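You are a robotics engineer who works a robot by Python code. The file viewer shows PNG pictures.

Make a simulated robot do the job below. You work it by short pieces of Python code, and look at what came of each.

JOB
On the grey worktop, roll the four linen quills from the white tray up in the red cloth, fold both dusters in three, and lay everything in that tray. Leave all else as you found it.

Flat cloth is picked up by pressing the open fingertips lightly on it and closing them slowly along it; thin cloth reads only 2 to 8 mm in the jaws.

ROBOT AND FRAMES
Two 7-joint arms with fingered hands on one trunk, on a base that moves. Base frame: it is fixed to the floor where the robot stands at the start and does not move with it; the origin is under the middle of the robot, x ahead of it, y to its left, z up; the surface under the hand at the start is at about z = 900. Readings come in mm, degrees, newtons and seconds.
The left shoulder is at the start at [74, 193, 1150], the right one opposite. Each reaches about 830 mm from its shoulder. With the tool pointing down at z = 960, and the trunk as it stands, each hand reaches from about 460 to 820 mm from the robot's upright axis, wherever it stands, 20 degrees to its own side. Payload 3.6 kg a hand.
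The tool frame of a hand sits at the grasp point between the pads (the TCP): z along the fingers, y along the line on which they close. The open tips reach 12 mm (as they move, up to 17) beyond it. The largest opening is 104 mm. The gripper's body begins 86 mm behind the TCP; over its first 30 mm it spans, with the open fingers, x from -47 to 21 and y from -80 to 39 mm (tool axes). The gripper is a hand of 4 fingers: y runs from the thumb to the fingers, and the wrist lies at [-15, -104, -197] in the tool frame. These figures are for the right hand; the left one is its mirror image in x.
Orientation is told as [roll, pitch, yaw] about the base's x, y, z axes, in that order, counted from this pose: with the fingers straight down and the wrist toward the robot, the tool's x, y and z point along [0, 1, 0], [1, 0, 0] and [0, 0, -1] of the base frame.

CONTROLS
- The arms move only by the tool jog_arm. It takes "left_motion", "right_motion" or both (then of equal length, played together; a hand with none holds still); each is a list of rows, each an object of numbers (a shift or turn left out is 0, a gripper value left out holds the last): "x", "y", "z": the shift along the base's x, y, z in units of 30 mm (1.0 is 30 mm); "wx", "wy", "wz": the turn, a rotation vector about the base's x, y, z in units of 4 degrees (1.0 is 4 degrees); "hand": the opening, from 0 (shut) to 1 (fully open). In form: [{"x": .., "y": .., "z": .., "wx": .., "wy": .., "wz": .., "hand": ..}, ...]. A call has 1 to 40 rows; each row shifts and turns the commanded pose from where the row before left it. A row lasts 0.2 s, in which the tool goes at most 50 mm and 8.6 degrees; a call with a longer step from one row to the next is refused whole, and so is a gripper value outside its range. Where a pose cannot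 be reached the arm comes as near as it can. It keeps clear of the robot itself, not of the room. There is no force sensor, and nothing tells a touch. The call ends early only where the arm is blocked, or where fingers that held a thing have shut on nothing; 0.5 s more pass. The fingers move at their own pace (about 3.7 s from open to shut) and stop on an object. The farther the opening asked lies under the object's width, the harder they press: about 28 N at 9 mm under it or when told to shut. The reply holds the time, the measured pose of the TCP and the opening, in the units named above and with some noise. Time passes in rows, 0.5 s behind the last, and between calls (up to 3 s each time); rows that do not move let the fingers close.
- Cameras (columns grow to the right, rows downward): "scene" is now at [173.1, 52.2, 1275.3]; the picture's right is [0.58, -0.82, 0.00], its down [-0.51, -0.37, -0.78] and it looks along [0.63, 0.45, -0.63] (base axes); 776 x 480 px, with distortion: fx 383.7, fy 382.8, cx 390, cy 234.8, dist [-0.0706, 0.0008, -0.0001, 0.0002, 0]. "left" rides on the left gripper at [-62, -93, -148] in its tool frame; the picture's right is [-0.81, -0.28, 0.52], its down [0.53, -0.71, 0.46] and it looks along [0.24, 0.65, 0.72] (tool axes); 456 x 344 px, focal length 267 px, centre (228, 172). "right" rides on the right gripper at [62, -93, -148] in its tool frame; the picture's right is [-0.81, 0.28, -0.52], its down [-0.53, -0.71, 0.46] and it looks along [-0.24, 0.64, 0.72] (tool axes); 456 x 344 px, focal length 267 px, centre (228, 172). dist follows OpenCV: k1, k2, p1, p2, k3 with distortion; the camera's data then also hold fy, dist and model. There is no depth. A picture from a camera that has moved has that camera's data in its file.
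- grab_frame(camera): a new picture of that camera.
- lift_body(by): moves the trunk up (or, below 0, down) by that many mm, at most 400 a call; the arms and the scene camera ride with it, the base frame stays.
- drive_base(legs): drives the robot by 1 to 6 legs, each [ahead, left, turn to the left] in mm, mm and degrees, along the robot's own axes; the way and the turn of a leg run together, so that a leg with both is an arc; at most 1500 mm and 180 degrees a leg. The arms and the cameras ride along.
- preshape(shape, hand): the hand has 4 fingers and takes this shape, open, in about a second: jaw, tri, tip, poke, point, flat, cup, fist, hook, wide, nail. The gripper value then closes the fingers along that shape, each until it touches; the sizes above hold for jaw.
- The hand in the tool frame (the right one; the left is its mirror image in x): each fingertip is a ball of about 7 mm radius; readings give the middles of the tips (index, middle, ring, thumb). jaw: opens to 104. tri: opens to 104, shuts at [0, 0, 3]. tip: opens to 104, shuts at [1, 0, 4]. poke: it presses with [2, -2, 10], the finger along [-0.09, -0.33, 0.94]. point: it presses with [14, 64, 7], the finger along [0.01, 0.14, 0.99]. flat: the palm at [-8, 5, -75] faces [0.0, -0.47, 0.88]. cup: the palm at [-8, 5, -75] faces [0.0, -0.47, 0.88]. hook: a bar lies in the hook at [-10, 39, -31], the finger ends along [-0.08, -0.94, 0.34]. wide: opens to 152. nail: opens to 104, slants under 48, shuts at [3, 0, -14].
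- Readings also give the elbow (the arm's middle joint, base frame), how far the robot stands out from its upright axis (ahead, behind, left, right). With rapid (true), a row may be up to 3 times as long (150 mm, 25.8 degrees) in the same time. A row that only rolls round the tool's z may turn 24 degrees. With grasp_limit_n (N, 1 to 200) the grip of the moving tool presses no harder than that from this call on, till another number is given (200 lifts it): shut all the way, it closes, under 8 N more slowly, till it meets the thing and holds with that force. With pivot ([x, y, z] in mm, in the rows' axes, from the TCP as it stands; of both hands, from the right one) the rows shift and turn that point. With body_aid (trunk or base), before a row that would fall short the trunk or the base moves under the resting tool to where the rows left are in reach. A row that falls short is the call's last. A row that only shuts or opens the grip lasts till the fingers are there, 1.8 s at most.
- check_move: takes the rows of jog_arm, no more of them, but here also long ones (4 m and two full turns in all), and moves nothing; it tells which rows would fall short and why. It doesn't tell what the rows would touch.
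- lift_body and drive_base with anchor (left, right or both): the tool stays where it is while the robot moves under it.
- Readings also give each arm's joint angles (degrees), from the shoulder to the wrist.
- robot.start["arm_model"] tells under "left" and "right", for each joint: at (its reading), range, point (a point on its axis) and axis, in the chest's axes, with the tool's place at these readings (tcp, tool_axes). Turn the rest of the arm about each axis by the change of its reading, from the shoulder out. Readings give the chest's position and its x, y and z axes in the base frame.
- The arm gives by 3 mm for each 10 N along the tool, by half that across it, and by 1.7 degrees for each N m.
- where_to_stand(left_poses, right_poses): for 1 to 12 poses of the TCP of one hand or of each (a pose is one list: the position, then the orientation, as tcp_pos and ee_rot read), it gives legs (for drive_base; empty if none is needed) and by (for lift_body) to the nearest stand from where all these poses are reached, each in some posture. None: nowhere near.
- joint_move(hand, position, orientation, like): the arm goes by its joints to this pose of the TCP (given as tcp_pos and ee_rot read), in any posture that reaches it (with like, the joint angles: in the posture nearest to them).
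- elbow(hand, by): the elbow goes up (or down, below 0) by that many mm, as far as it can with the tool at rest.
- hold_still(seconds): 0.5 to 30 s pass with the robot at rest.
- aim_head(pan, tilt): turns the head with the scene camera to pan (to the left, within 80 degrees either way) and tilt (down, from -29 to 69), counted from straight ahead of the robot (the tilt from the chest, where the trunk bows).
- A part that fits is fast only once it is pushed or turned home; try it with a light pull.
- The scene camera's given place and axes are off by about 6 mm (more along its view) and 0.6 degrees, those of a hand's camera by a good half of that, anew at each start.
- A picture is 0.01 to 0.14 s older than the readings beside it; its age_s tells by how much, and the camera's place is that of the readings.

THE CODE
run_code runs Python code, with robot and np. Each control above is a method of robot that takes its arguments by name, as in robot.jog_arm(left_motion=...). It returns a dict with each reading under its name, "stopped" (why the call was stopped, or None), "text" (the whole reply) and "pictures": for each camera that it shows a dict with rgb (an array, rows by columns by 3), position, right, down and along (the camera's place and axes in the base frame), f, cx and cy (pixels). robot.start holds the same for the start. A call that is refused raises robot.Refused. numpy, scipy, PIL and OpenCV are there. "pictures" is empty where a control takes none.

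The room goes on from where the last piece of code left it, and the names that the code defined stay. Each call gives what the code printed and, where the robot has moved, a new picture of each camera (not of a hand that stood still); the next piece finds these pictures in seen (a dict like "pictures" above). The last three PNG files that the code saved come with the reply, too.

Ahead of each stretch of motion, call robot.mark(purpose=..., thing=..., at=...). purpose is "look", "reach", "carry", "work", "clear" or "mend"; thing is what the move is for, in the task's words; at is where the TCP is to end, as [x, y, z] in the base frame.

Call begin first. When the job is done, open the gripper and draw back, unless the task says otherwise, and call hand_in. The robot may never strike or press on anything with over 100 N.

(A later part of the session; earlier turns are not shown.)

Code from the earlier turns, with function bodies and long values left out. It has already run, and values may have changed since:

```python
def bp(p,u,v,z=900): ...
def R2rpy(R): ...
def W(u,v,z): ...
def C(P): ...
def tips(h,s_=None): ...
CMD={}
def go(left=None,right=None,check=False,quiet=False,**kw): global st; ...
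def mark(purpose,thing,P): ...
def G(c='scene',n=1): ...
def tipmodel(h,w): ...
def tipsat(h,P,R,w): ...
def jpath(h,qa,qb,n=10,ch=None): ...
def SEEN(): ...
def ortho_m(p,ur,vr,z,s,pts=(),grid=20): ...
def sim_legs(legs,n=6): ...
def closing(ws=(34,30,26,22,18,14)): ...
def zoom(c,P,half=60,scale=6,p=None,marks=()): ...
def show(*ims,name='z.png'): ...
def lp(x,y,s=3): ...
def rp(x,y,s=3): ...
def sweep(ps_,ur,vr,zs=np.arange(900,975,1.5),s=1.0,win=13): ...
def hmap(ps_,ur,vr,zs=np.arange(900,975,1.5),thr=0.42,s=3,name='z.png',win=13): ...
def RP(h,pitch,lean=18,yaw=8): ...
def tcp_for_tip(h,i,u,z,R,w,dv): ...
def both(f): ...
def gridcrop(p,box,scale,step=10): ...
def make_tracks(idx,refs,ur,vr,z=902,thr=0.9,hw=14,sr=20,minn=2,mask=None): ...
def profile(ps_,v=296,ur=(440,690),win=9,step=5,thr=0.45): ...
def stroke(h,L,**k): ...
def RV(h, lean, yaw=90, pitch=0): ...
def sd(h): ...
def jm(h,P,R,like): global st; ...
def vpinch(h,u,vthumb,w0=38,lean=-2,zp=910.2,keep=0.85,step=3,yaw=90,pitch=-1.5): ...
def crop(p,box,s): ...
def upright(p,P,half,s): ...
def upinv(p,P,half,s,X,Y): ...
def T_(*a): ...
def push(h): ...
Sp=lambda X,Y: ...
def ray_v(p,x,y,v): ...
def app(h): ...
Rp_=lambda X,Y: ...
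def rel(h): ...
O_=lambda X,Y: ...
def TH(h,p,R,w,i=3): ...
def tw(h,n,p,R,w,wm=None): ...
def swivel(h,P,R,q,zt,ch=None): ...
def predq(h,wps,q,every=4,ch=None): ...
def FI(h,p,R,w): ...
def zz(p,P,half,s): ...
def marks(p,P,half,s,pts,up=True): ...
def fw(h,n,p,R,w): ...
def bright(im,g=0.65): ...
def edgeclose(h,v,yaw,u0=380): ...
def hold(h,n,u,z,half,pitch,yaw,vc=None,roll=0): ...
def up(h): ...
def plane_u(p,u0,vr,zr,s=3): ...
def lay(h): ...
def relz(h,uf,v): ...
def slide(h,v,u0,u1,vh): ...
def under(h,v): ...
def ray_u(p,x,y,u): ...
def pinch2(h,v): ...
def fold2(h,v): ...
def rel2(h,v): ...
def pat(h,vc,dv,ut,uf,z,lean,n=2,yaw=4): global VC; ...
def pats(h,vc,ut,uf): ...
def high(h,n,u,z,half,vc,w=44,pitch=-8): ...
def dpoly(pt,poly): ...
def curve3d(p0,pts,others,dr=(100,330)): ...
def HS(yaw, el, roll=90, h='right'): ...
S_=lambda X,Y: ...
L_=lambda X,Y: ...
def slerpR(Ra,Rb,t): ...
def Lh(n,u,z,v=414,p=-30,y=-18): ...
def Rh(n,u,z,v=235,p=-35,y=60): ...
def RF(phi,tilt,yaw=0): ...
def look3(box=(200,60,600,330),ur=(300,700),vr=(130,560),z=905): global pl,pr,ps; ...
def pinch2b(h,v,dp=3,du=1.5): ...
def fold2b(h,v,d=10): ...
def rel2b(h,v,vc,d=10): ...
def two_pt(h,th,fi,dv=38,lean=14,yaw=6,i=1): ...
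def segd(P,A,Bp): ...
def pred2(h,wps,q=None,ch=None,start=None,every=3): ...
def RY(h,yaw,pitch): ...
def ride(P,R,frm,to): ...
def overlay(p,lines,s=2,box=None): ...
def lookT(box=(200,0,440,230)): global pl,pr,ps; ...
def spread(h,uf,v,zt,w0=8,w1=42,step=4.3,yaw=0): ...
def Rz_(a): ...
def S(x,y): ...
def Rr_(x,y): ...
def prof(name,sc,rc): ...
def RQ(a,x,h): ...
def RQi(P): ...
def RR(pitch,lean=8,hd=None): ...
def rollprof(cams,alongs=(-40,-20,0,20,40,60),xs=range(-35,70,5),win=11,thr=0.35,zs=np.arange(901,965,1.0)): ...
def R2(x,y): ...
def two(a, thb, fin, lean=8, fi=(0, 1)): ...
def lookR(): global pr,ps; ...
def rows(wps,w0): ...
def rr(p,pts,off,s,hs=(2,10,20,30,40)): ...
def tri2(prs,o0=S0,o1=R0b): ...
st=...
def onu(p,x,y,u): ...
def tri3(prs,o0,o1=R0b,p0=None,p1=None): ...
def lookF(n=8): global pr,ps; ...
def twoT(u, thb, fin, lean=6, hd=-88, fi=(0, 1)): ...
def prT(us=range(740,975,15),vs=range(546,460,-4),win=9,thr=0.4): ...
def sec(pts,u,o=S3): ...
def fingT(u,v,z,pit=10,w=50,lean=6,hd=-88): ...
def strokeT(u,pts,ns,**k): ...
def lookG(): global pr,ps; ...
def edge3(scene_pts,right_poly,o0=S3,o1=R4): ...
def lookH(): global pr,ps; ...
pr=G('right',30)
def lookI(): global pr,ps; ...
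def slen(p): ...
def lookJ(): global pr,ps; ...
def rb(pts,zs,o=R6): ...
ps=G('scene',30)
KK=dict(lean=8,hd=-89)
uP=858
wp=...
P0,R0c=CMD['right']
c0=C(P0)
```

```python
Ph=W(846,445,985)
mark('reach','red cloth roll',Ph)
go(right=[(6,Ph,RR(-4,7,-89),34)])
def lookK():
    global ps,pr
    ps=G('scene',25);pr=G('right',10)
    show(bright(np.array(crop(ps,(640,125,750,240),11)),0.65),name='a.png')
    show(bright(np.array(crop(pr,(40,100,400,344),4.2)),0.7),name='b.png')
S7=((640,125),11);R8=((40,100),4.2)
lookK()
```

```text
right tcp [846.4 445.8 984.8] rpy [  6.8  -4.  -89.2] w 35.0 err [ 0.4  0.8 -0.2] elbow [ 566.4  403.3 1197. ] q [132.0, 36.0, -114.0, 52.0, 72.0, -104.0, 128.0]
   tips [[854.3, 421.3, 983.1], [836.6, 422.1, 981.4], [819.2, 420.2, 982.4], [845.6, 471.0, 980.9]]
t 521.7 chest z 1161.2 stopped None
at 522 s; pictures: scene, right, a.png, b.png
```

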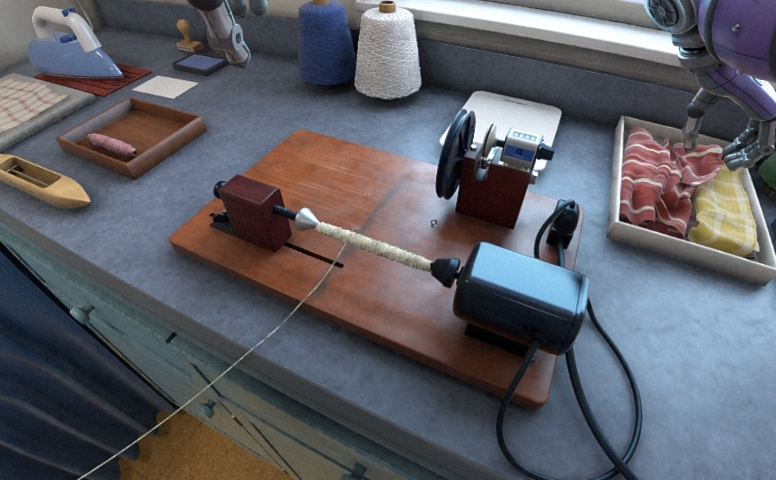

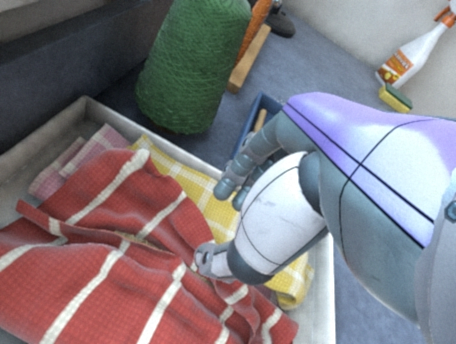

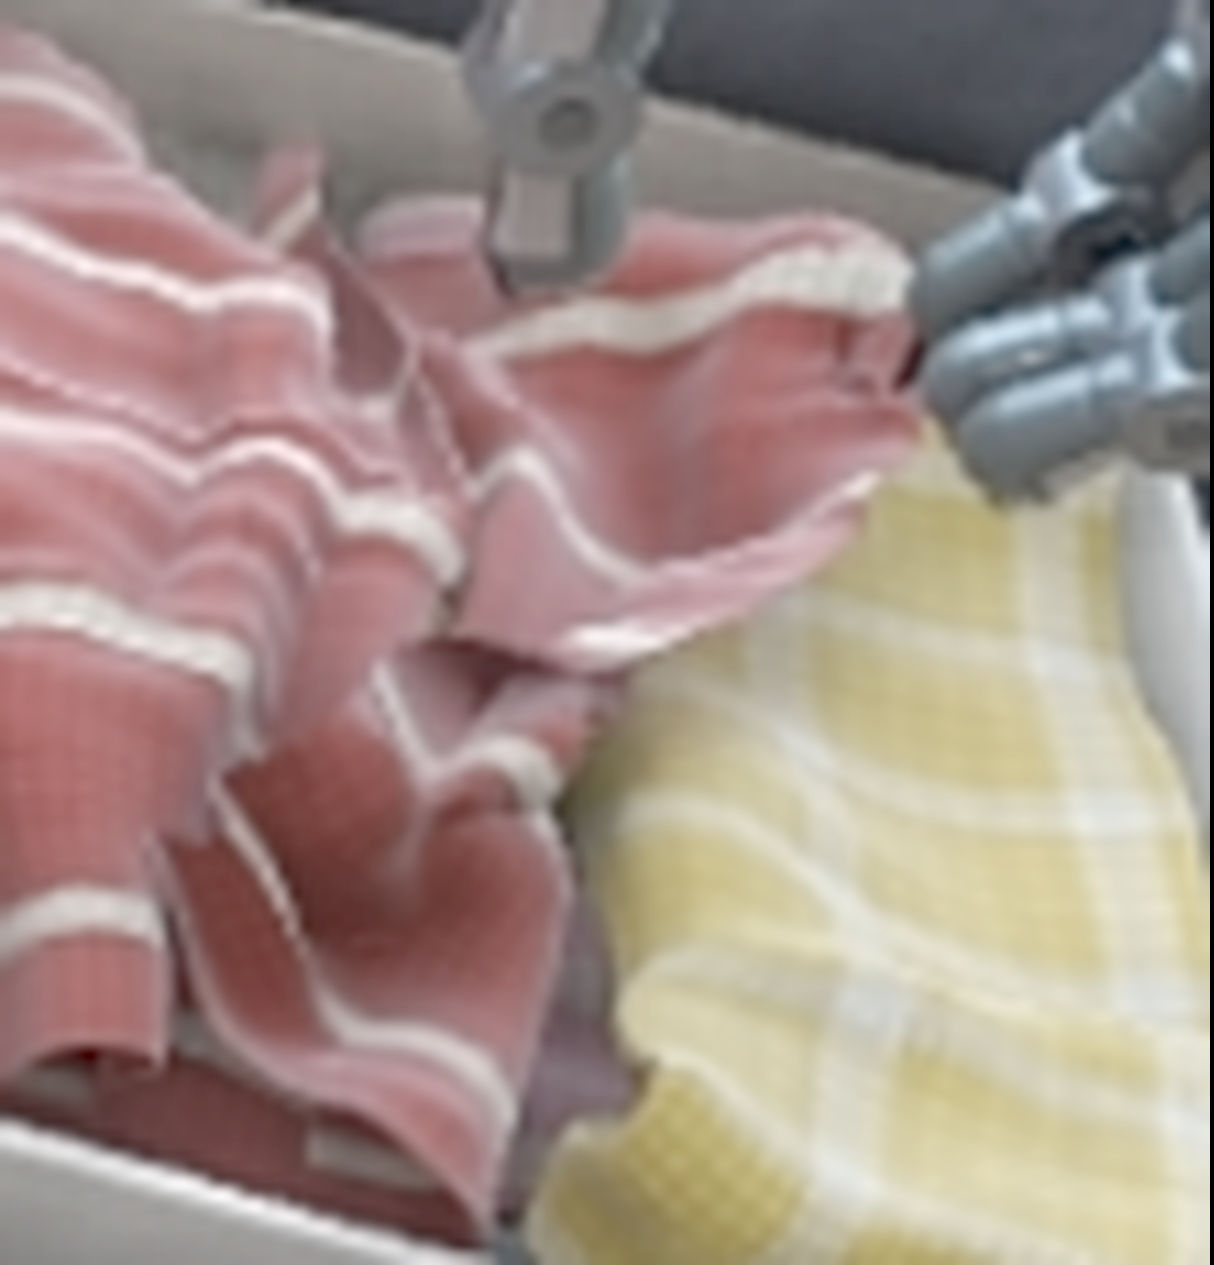

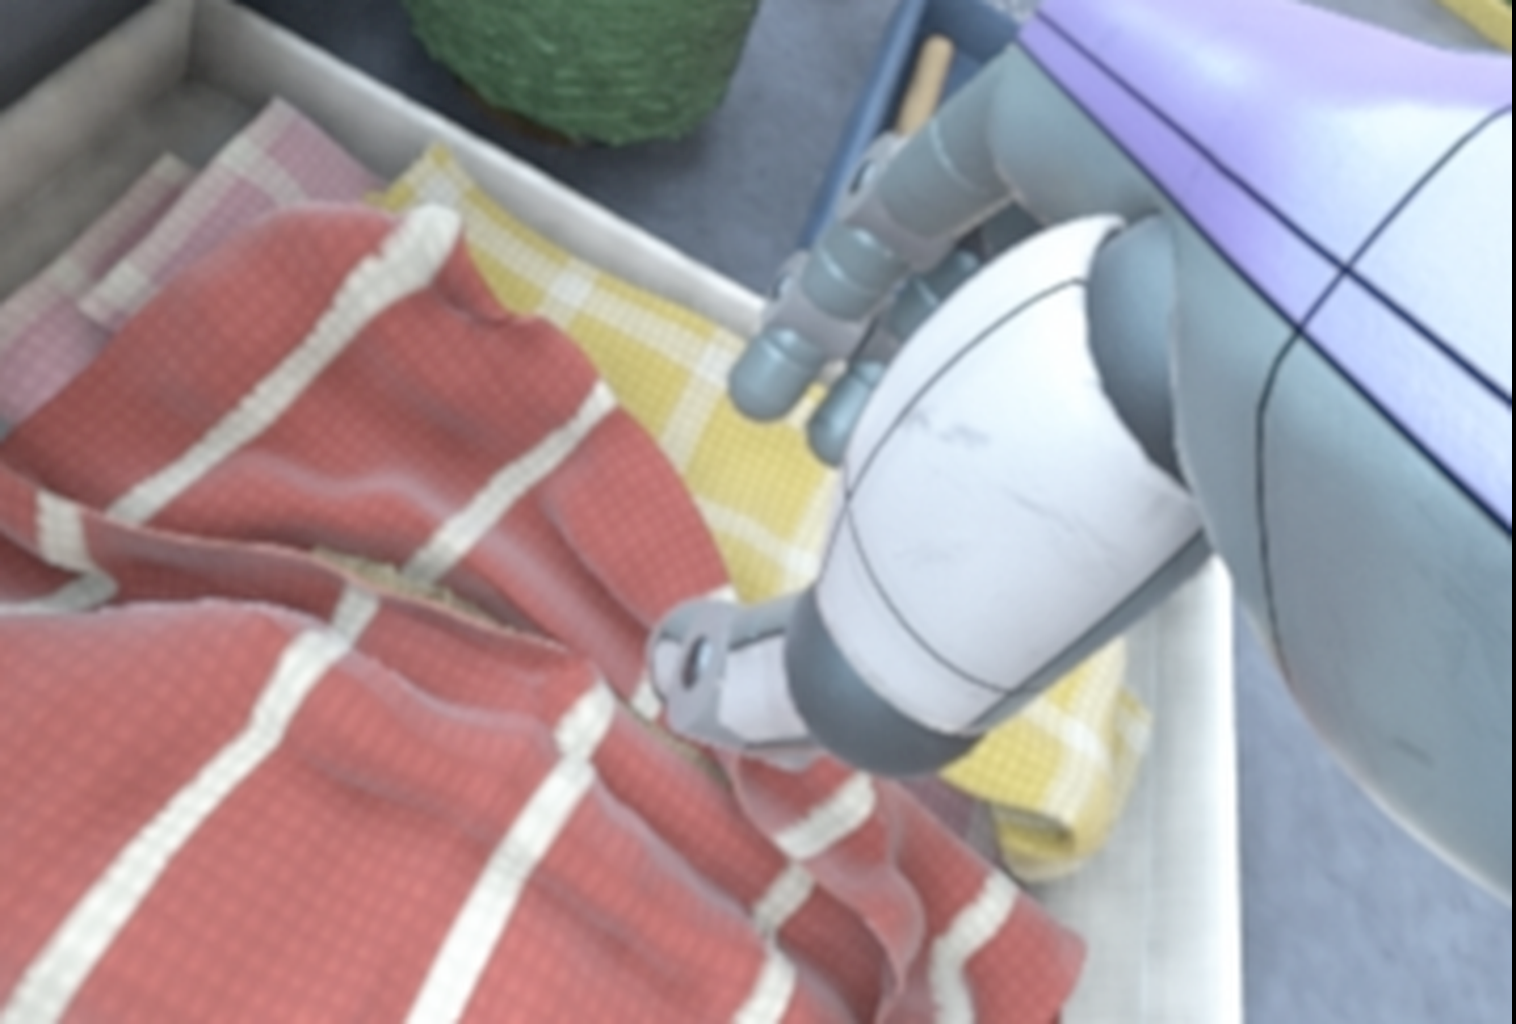

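```python
tri3([((685,635),(730,592)),((868,485),(608,392)),((520,462),(470,535)),((380,680),(790,852)),((515,755),(865,790)),((450,575),(600,690)),((400,395),(360,600))],S7,R8)
print(edge3([(920,420),(868,510),(810,570),(740,612),(685,642),(620,668),(560,665),(500,650),(445,640),(390,660),(375,680),(345,700)],[(545,320),(580,355),(610,392),(650,435),(690,490),(718,545),(733,592),(722,760),(745,812),(790,857),(850,890),(885,950)],S7,R8))
print('tail846',sec([(440,640),(470,600),(560,640),(620,645),(685,635)],846,S7))
print('tail890',sec([(470,500),(520,462),(630,578),(750,560),(868,485)],890,S7))
print('yellow',[C(bp(ps,x/11+639.5,y/11+124.5,928))[:2].tolist() for x,y in [(700,700),(800,610),(900,520)]])
prK=pr;psK=ps
```

```text
(685, 635) [836.5 435.  938.1] 0.6
(868, 485) [876.2 410.8 944.1] 0.6
(520, 462) [886.1 446.1 929.2] 2.0
(380, 680) [809.7 473.8 935.9] 1.5
(515, 755) [798.9 458.5 937.5] 0.7
(450, 575) [851.2 459.5 928.8] 1.8
(400, 395) [897.1 463.3 927.6] 2.7
[[894.6 402.1 943.4   0. ]
 [884.8 405.7 943.1   0. ]
 [875.7 408.9 941.    0. ]
 [864.5 414.4 942.3   0.1]
 [852.4 420.9 941.3   0.1]
 [842.6 428.4 940.    0. ]
 [835.8 434.8 937.8   0.1]
 [826.1 464.2 933.5   0. ]
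 [818.7 470.4 932.6   0. ]
 [809.  474.8 934.5   0. ]
 [799.3 478.  940.6   0.1]
 [791.6 485.  942.7   2.9]]
tail846 [[457, 922], [457, 929], [444, 927], [437, 929], [431, 933]]
tail890 [[449, 919], [446, 927], [424, 914], [412, 922], [405, 937]]
yellow [[839.6, 427.4], [868.8, 411.5], [899.9, 394.6]]
at 522 s; pictures: none, as the robot has not moved
```

```python
tri3([((785,608),(792,565)),((1055,500),(712,368)),((765,700),(830,590))],S7,R8)
Hh,Cf=sweep([ps,pr],(800,900),(360,450),zs=np.arange(905,950,1.0),win=15)
vs=range(430,366,-5)
print('v   ',' '.join('%3d'%x for x in vs))
for u in range(830,900,8): print('%4d'%u,' '.join('%3d'%(Hh[900-u,450-v]-900) if Cf[900-u,450-v]>0.45 else '  .' for v in vs))
tri3([((850,930),(1075,735)),((820,1180),(1085,790))],S7,R8)
```

```text
(785, 608) [829.5 429.8 949.4] 1.3
(1055, 500) [860.2 398.7 955.9] 5.5
(765, 700) [818.7 428.5 943.2] 1.7
v    430 425 420 415 410 405 400 395 390 385 380 375 370
 830   .   .   .   .   .   .   .   .   .   .   .   .   .
 838   .   .   .   .   .   .   .   .   .   .   .   .   .
 846  48   .   .   .   .   .   .   .   .   .   .   .   .
 854  48   .   .   .   .   .   .   .   .   .   .   .   .
 862   .   .   .   .   .   .   .   .   .   .   .  44  41
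 870   .   .   .   .   .   .   .   .  36  37  37  37  37
 878   .   .   .   .   .   .   .   .   .  33  31  36  36
 886   .   .   .   .   .   .   .   .   .   .   .   .  35
 894   .   .   .   .   .   .   .   .   .   .   .   .  30
(850, 930) [761.4 431.9 949.4] 4.7
(820, 1180) [742.1 427.4 928. ] 7.9
at 522 s; pictures: none, as the robot has not moved
```

```python
tri3([((1055,500),(445,185)),((1065,660),(570,288)),((1095,815),(712,368)),((805,745),(672,478)),((860,930),(792,565)),((1120,470),(435,150))],S7,R8)
show(np.array(crop(ps,(690,155,760,250),12)),name='a.png')
```

```text
(1055, 500) [932.1 364.2 920.9] 1.7
(1065, 660) [894.5 367.8 916.7] 1.3
(1095, 815) [854.7 370.4 918.6] 0.3
(805, 745) [853.1 406.1 918.4] 2.5
(860, 930) [817.9 404.5 914. ] 4.2
(1120, 470) [938.6 357.1 924. ] 0.6
at 522 s; pictures: a.png
```

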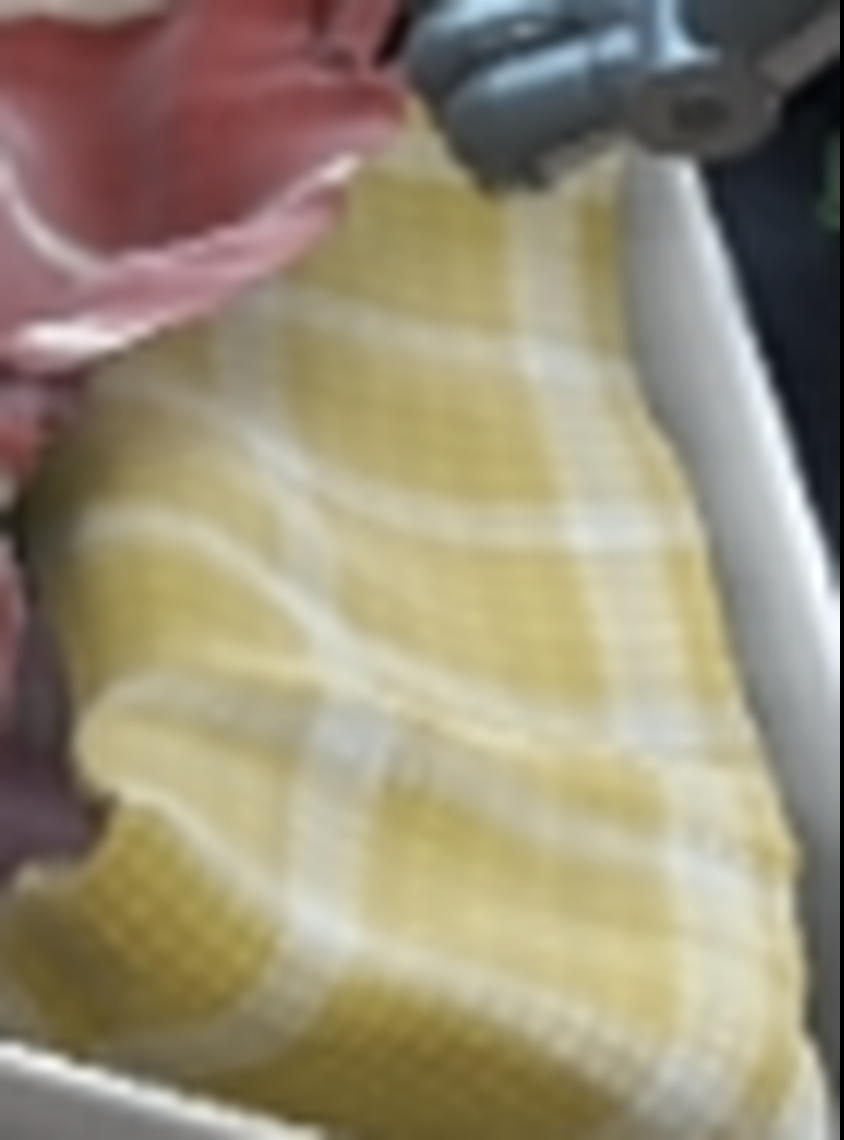

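```python
KK=dict(lean=5,hd=-99)
uP=853
wp=[(5,)+twoT(uP,(449,958),(400,957),**KK),(4,)+twoT(uP,(448,939.5),(402,936),**KK),(3,)+twoT(uP,(446,938.5),(415,934.5),**KK)]
for n,P,R,w in wp: print(C(P),(R2rpy(R)-np.array([0,0,11])).round(1),round(w,1),C(P+tipmodel('right',w)@R.T).tolist())
mark('reach','red cloth roll',wp[-1][1])
go(right=rows(wp,34),grasp_limit_n=14)
lookK()
```

```text
[853.  424.1 961.3] [  5.   -1.5 -99. ] 36.3 [[855.3, 398.9, 957.8], [838.8, 401.1, 956.2], [822.7, 402.3, 959.9], [857.4, 449.0, 958.0]]
[853.  424.4 941.5] [  5.    1.5 -99. ] 33.3 [[855.6, 400.8, 936.8], [839.1, 403.2, 935.2], [823.0, 404.2, 938.7], [857.2, 448.0, 939.5]]
[853.  429.7 940.2] [  5.   4. -99.] 17.6 [[856.8, 413.7, 935.3], [840.2, 416.3, 933.7], [824.0, 417.4, 936.7], [856.0, 446.0, 938.5]]
right tcp [853.  429.9 939.7] rpy [  4.8   4.2 -99.3] w 21.4 err [ 0.   0.3 -0.5] elbow [ 570.2  412.8 1167. ] q [125.0, 34.0, -109.0, 38.0, 77.0, -100.0, 128.0]
   tips [[856.3, 414.1, 935.7], [839.6, 414.4, 933.2], [822.8, 419.8, 936.1], [855.8, 447.0, 939.3]]
t 524.5 chest z 1161.2 stopped None
at 524 s; pictures: scene, right, a.png, b.png
```

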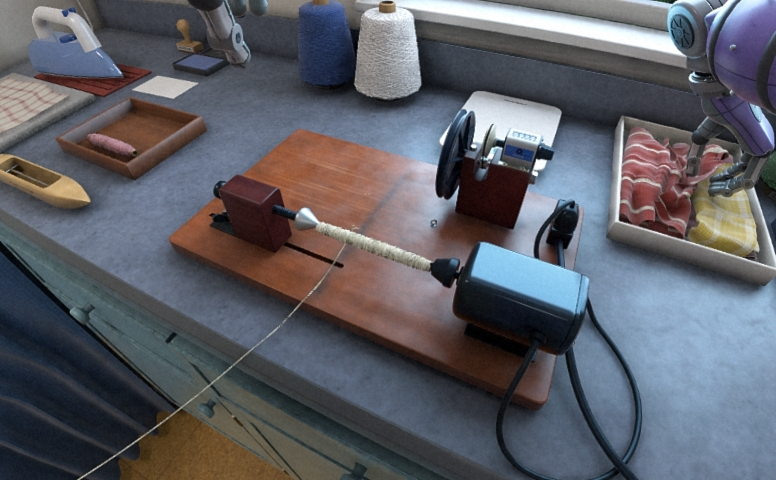

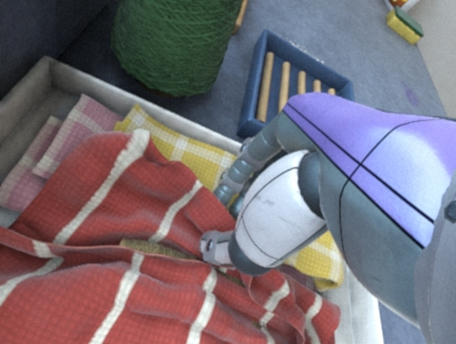

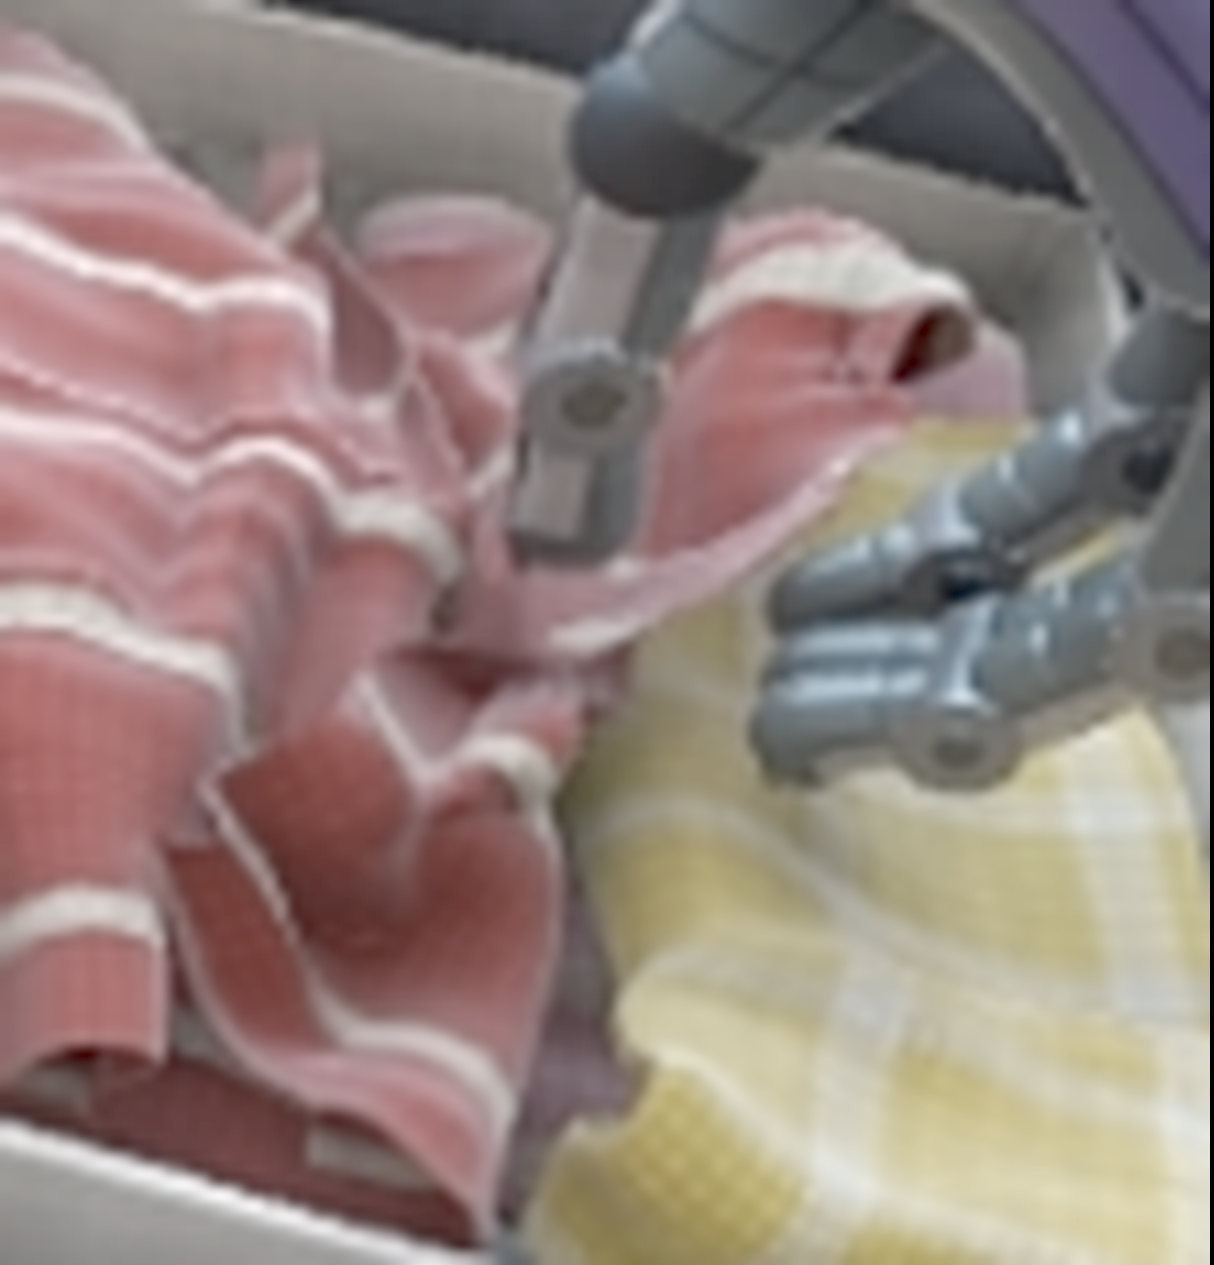

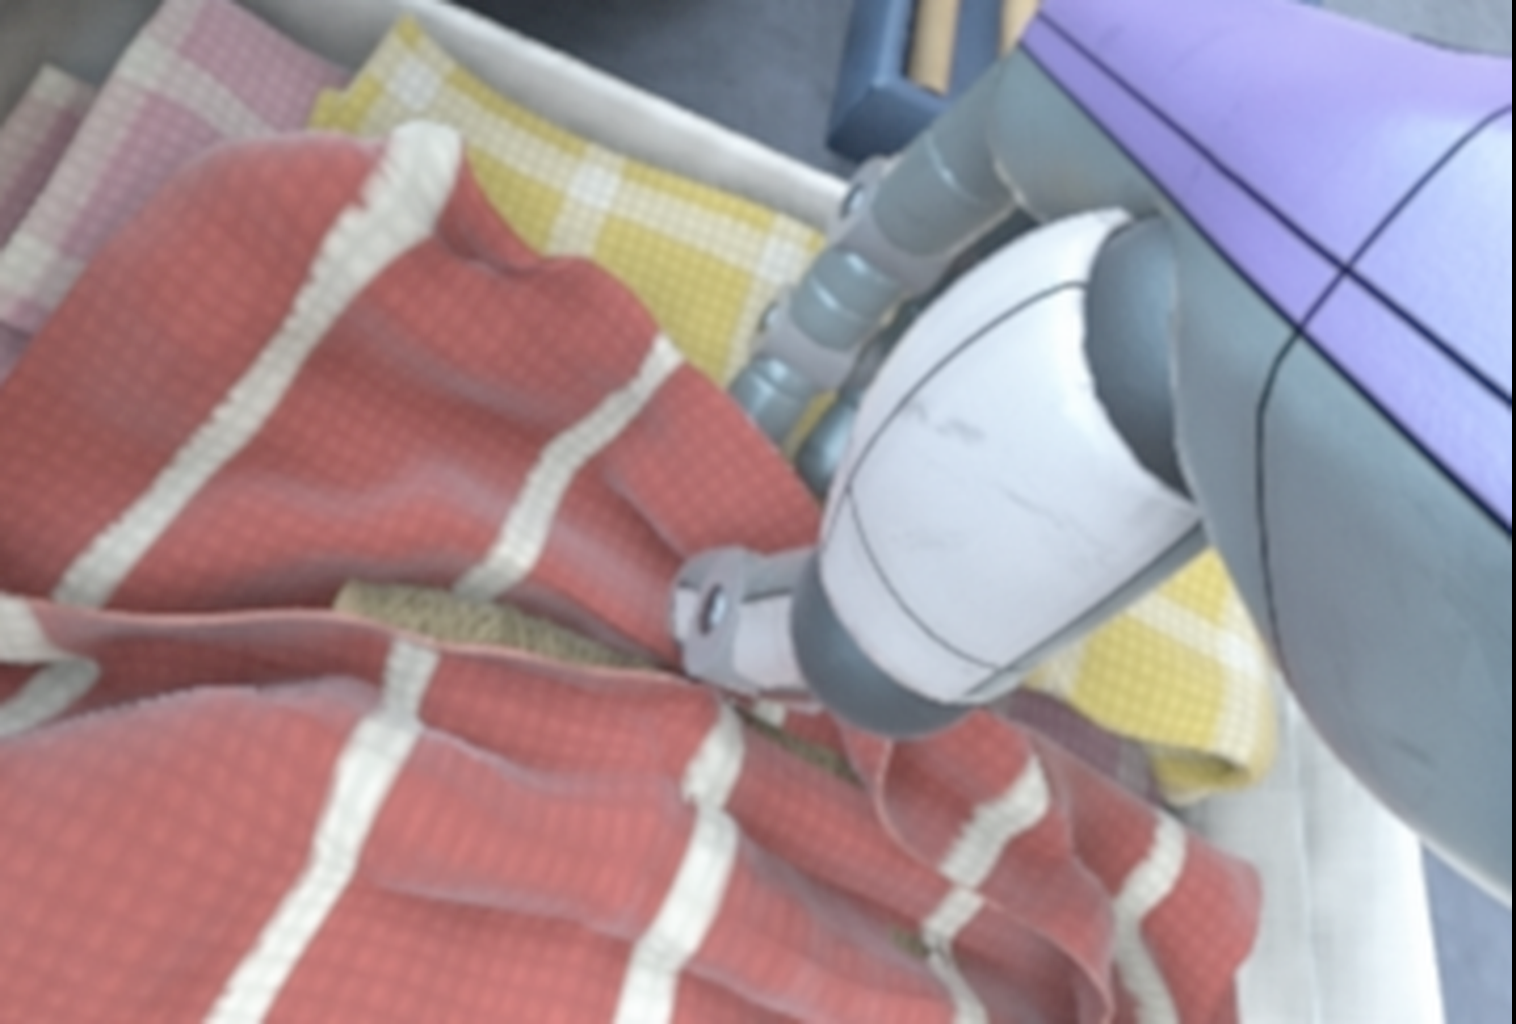

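```python
P1,R1,_=twoT(uP,(443,938.5),(428.5,935),**KK)
print(C(P1),(R2rpy(R1)-np.array([0,0,11])).round(1))
P0,R0c=CMD['right']
mark('work','red cloth roll',W(857,456,966))
go(right=[(2,(P0+P1)/2,R0c,11),(3,P1,R1,0),(2,P1,R1,0)],quiet=True)
print(st['right_width'],C(tips('right')).tolist())
go(right=[(3,W(854,440,955),RR(2,6,-96),0),(4,W(857,456,966),RR(-3,7,-92),0)])
lookJ()
```

```text
[853.  434.6 940.2] [  5.    8.5 -99. ]
0.0 [[862.1, 430.9, 936.6], [841.9, 433.0, 934.6], [825.5, 439.6, 937.4], [852.9, 440.9, 936.7]]
right tcp [857.1 456.7 966.1] rpy [  6.7  -3.  -92.2] w 0.0 err [0.1 0.7 0.1] elbow [ 569.7  436.3 1181. ] q [128.0, 30.0, -114.0, 40.0, 74.0, -102.0, 126.0]
   tips [[867.2, 454.9, 963.1], [845.9, 451.4, 961.1], [829.1, 457.5, 962.5], [856.2, 462.0, 961.6]]
t 528.5 chest z 1161.8 stopped None
at 529 s; pictures: scene, right, a.png, b.png
```

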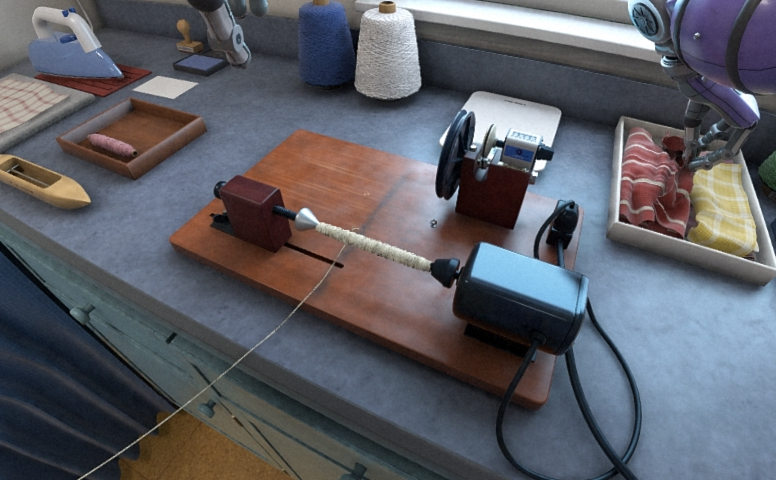

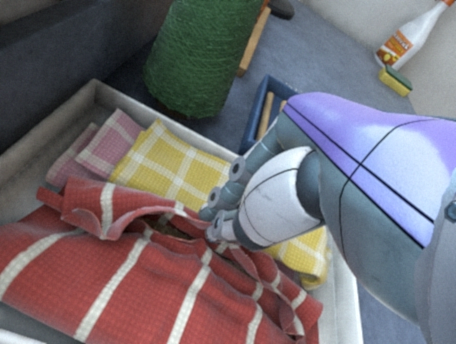

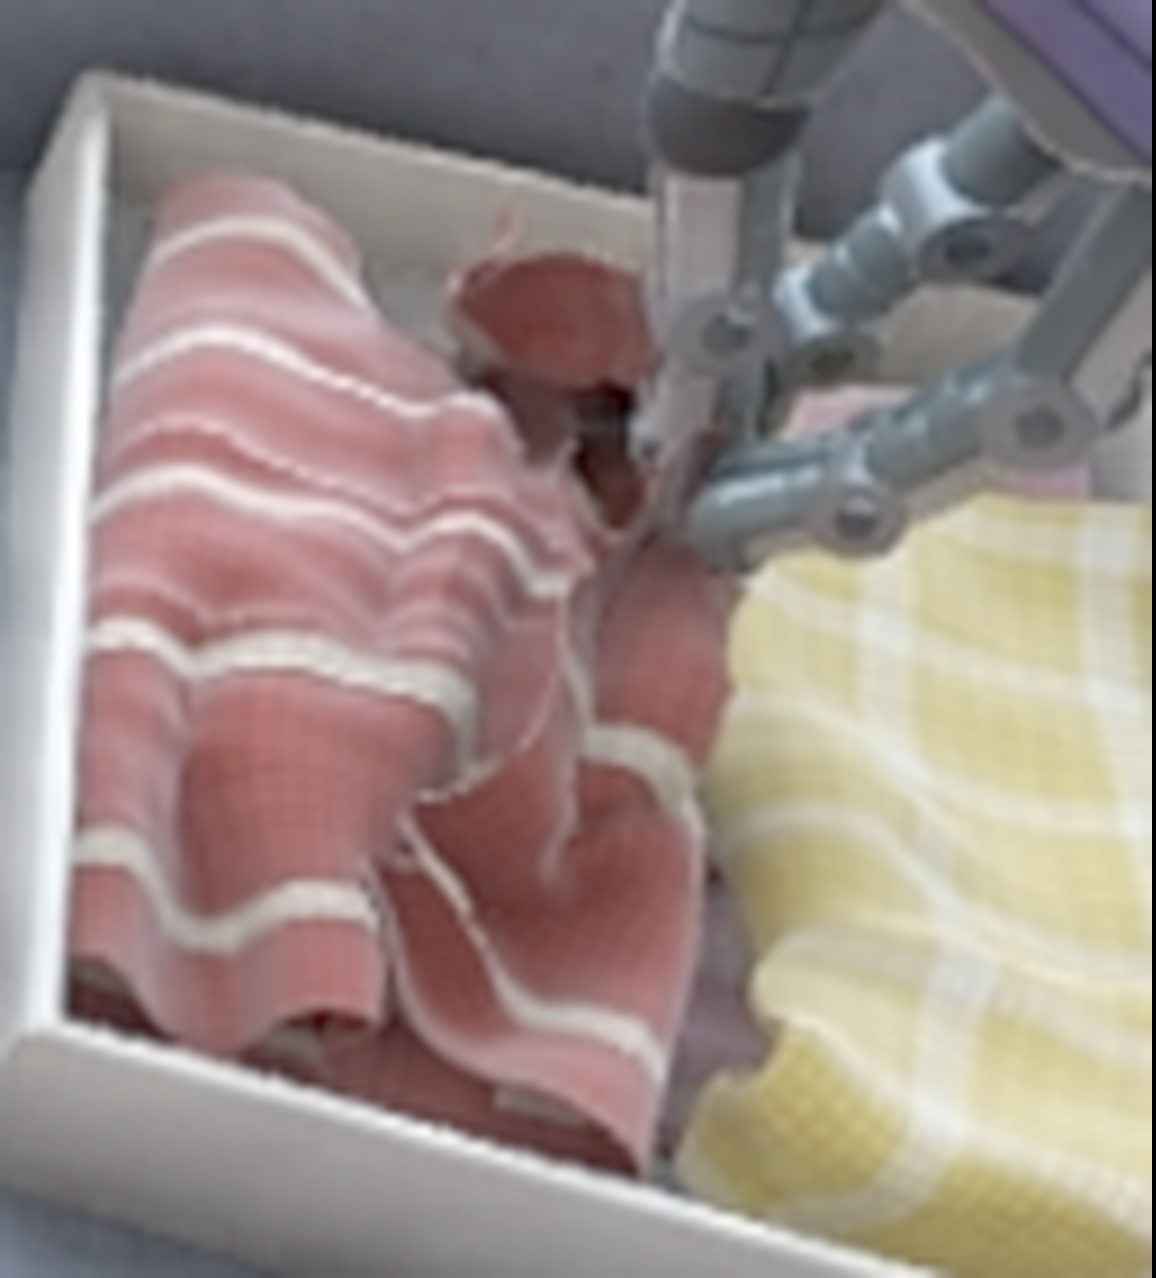

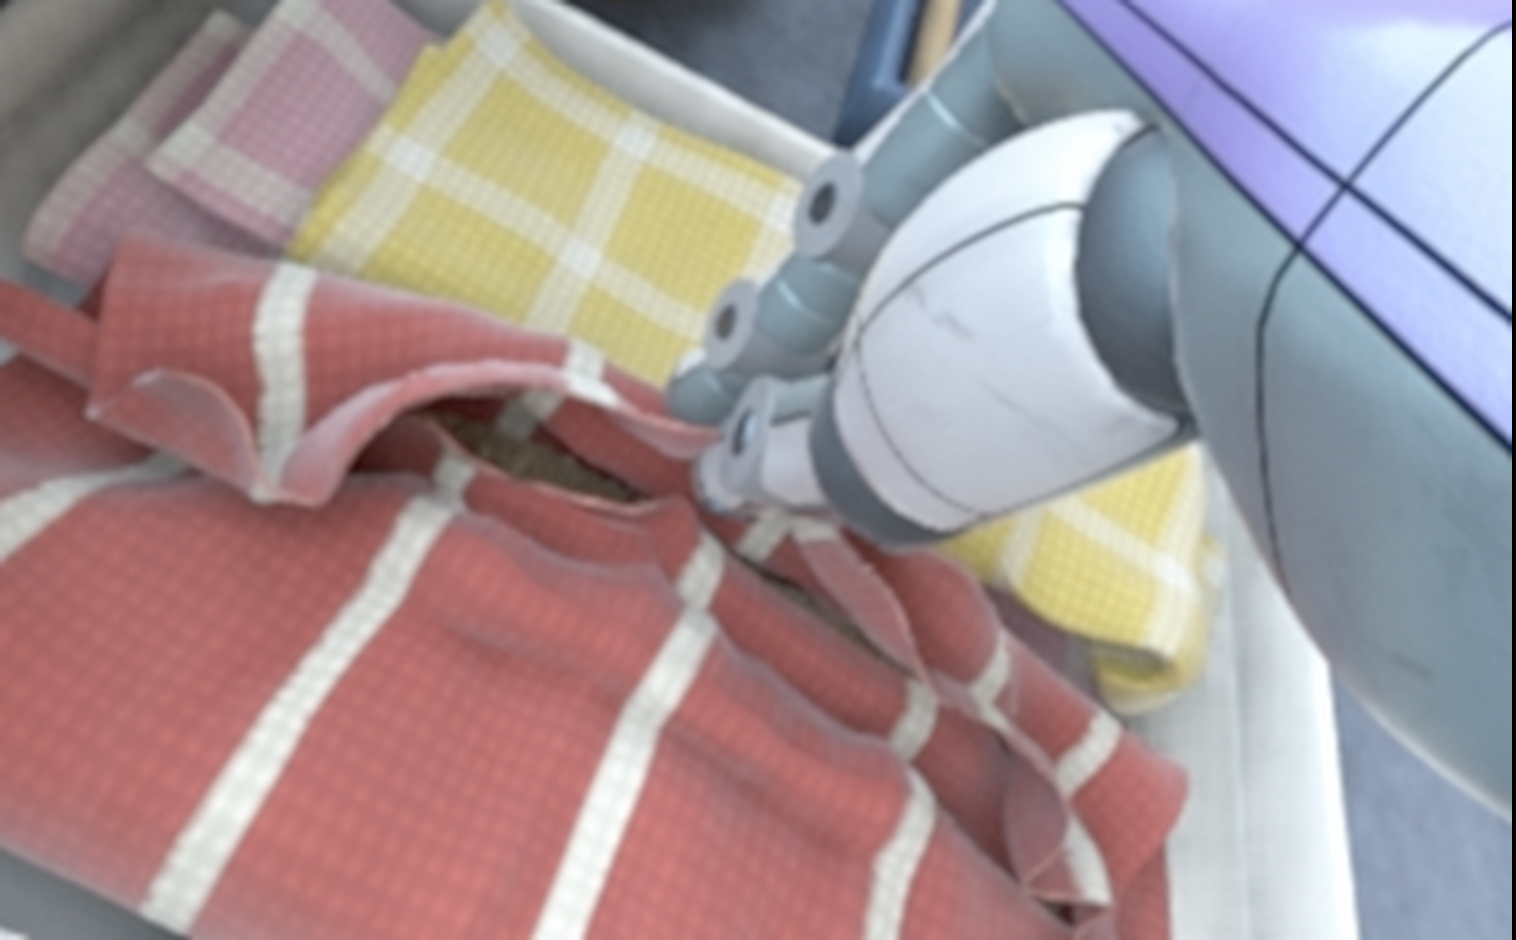

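```python
go(right=[(6,W(856,470,982),RR(-3,7,-90),0)])
lookJ()
```

```text
right tcp [856.3 470.5 982.2] rpy [  6.6  -2.9 -90.1] w 0.0 err [0.3 0.5 0.2] elbow [ 568.5  440.6 1189. ] q [129.0, 29.0, -114.0, 41.0, 74.0, -103.0, 125.0]
   tips [[866.5, 469.1, 979.2], [845.3, 464.8, 977.2], [828.3, 470.3, 978.7], [855.2, 475.7, 977.7]]
t 530.6 chest z 1161.8 stopped None
at 531 s; pictures: scene, right, a.png, b.png
```

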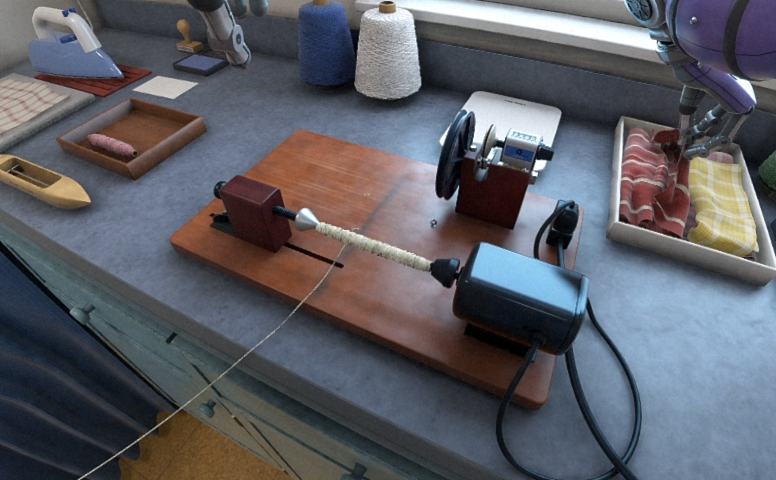

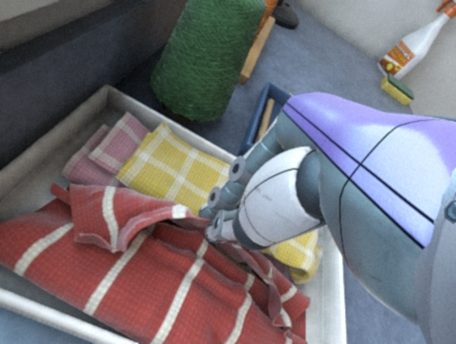

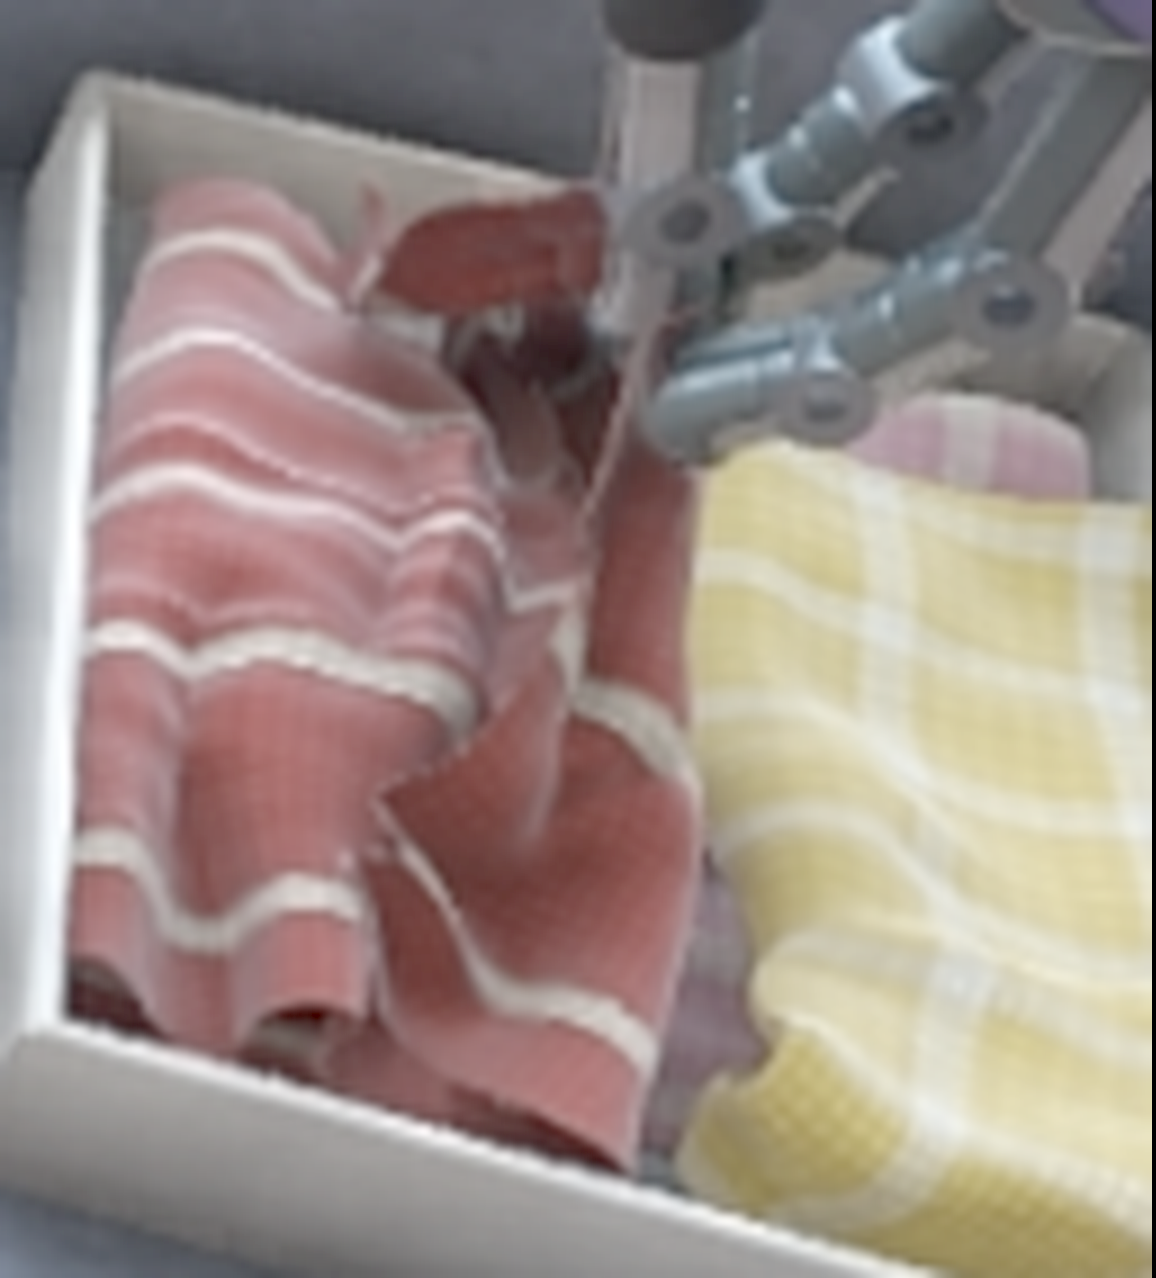

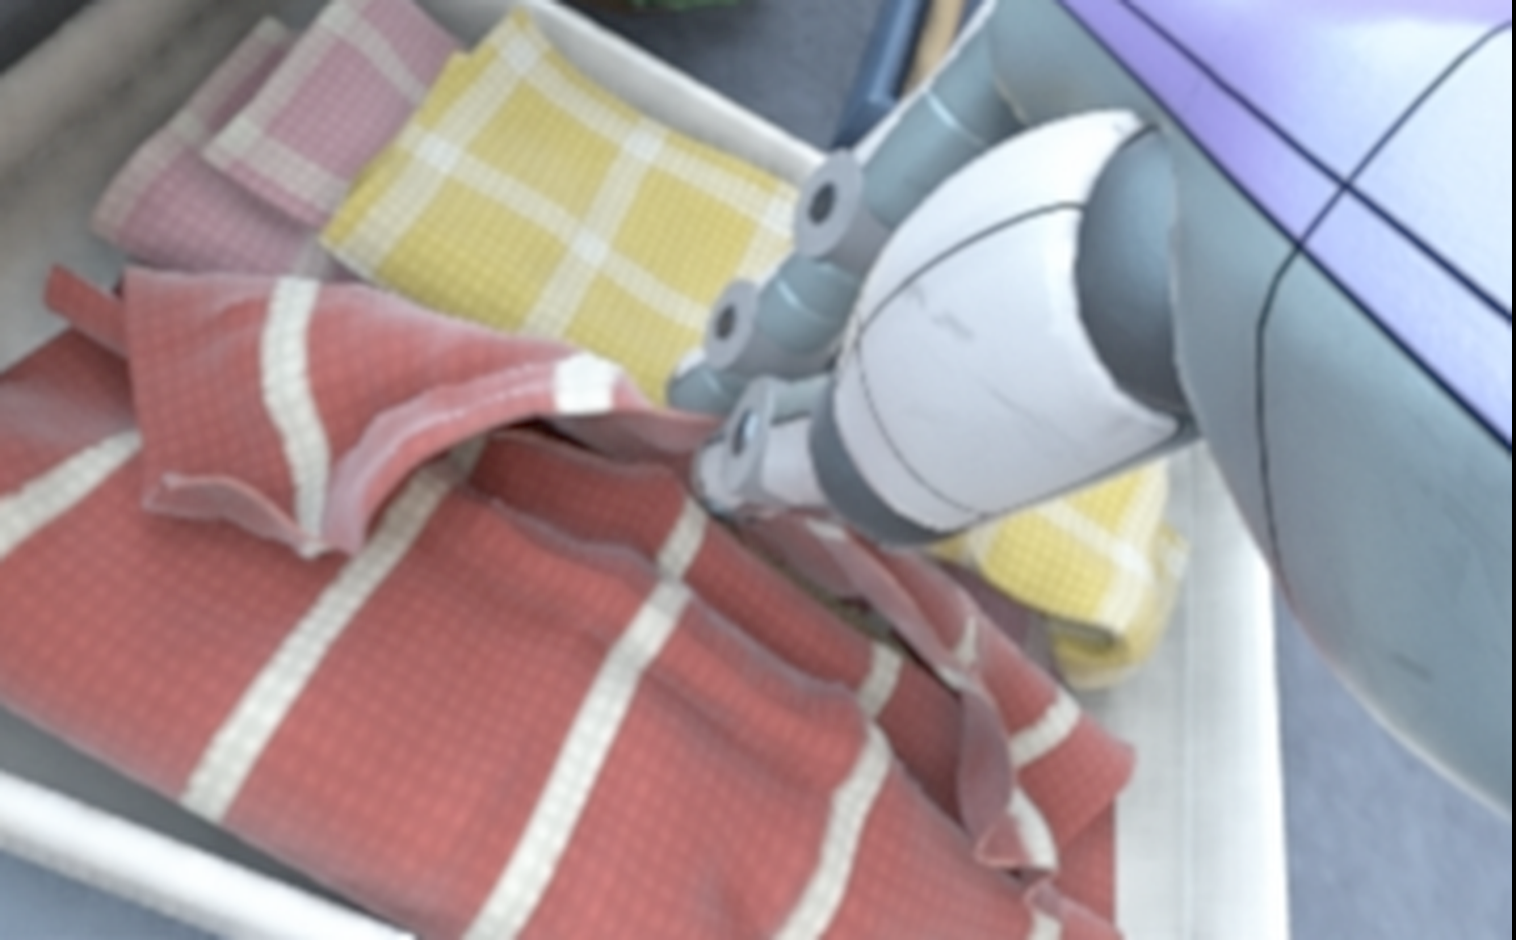

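```python
mark('work','red cloth roll',W(853,525,950))
go(right=[(4,W(855,490,979),RR(-3,7,-89),0),(4,W(854,507,970),RR(-3,7,-88),0)])
lookJ()
```

```text
right tcp [854.8 508.  969.7] rpy [  7.1  -2.7 -88.2] w 0.0 err [ 0.8  1.  -0.3] elbow [ 567.4  466.3 1180. ] q [127.0, 24.0, -112.0, 38.0, 73.0, -102.0, 126.0]
   tips [[865.1, 507.0, 966.8], [844.1, 502.0, 964.6], [826.9, 507.0, 965.9], [853.6, 513.3, 965.2]]
t 533.1 chest z 1161.8 stopped None
at 533 s; pictures: scene, right, a.png, b.png
```

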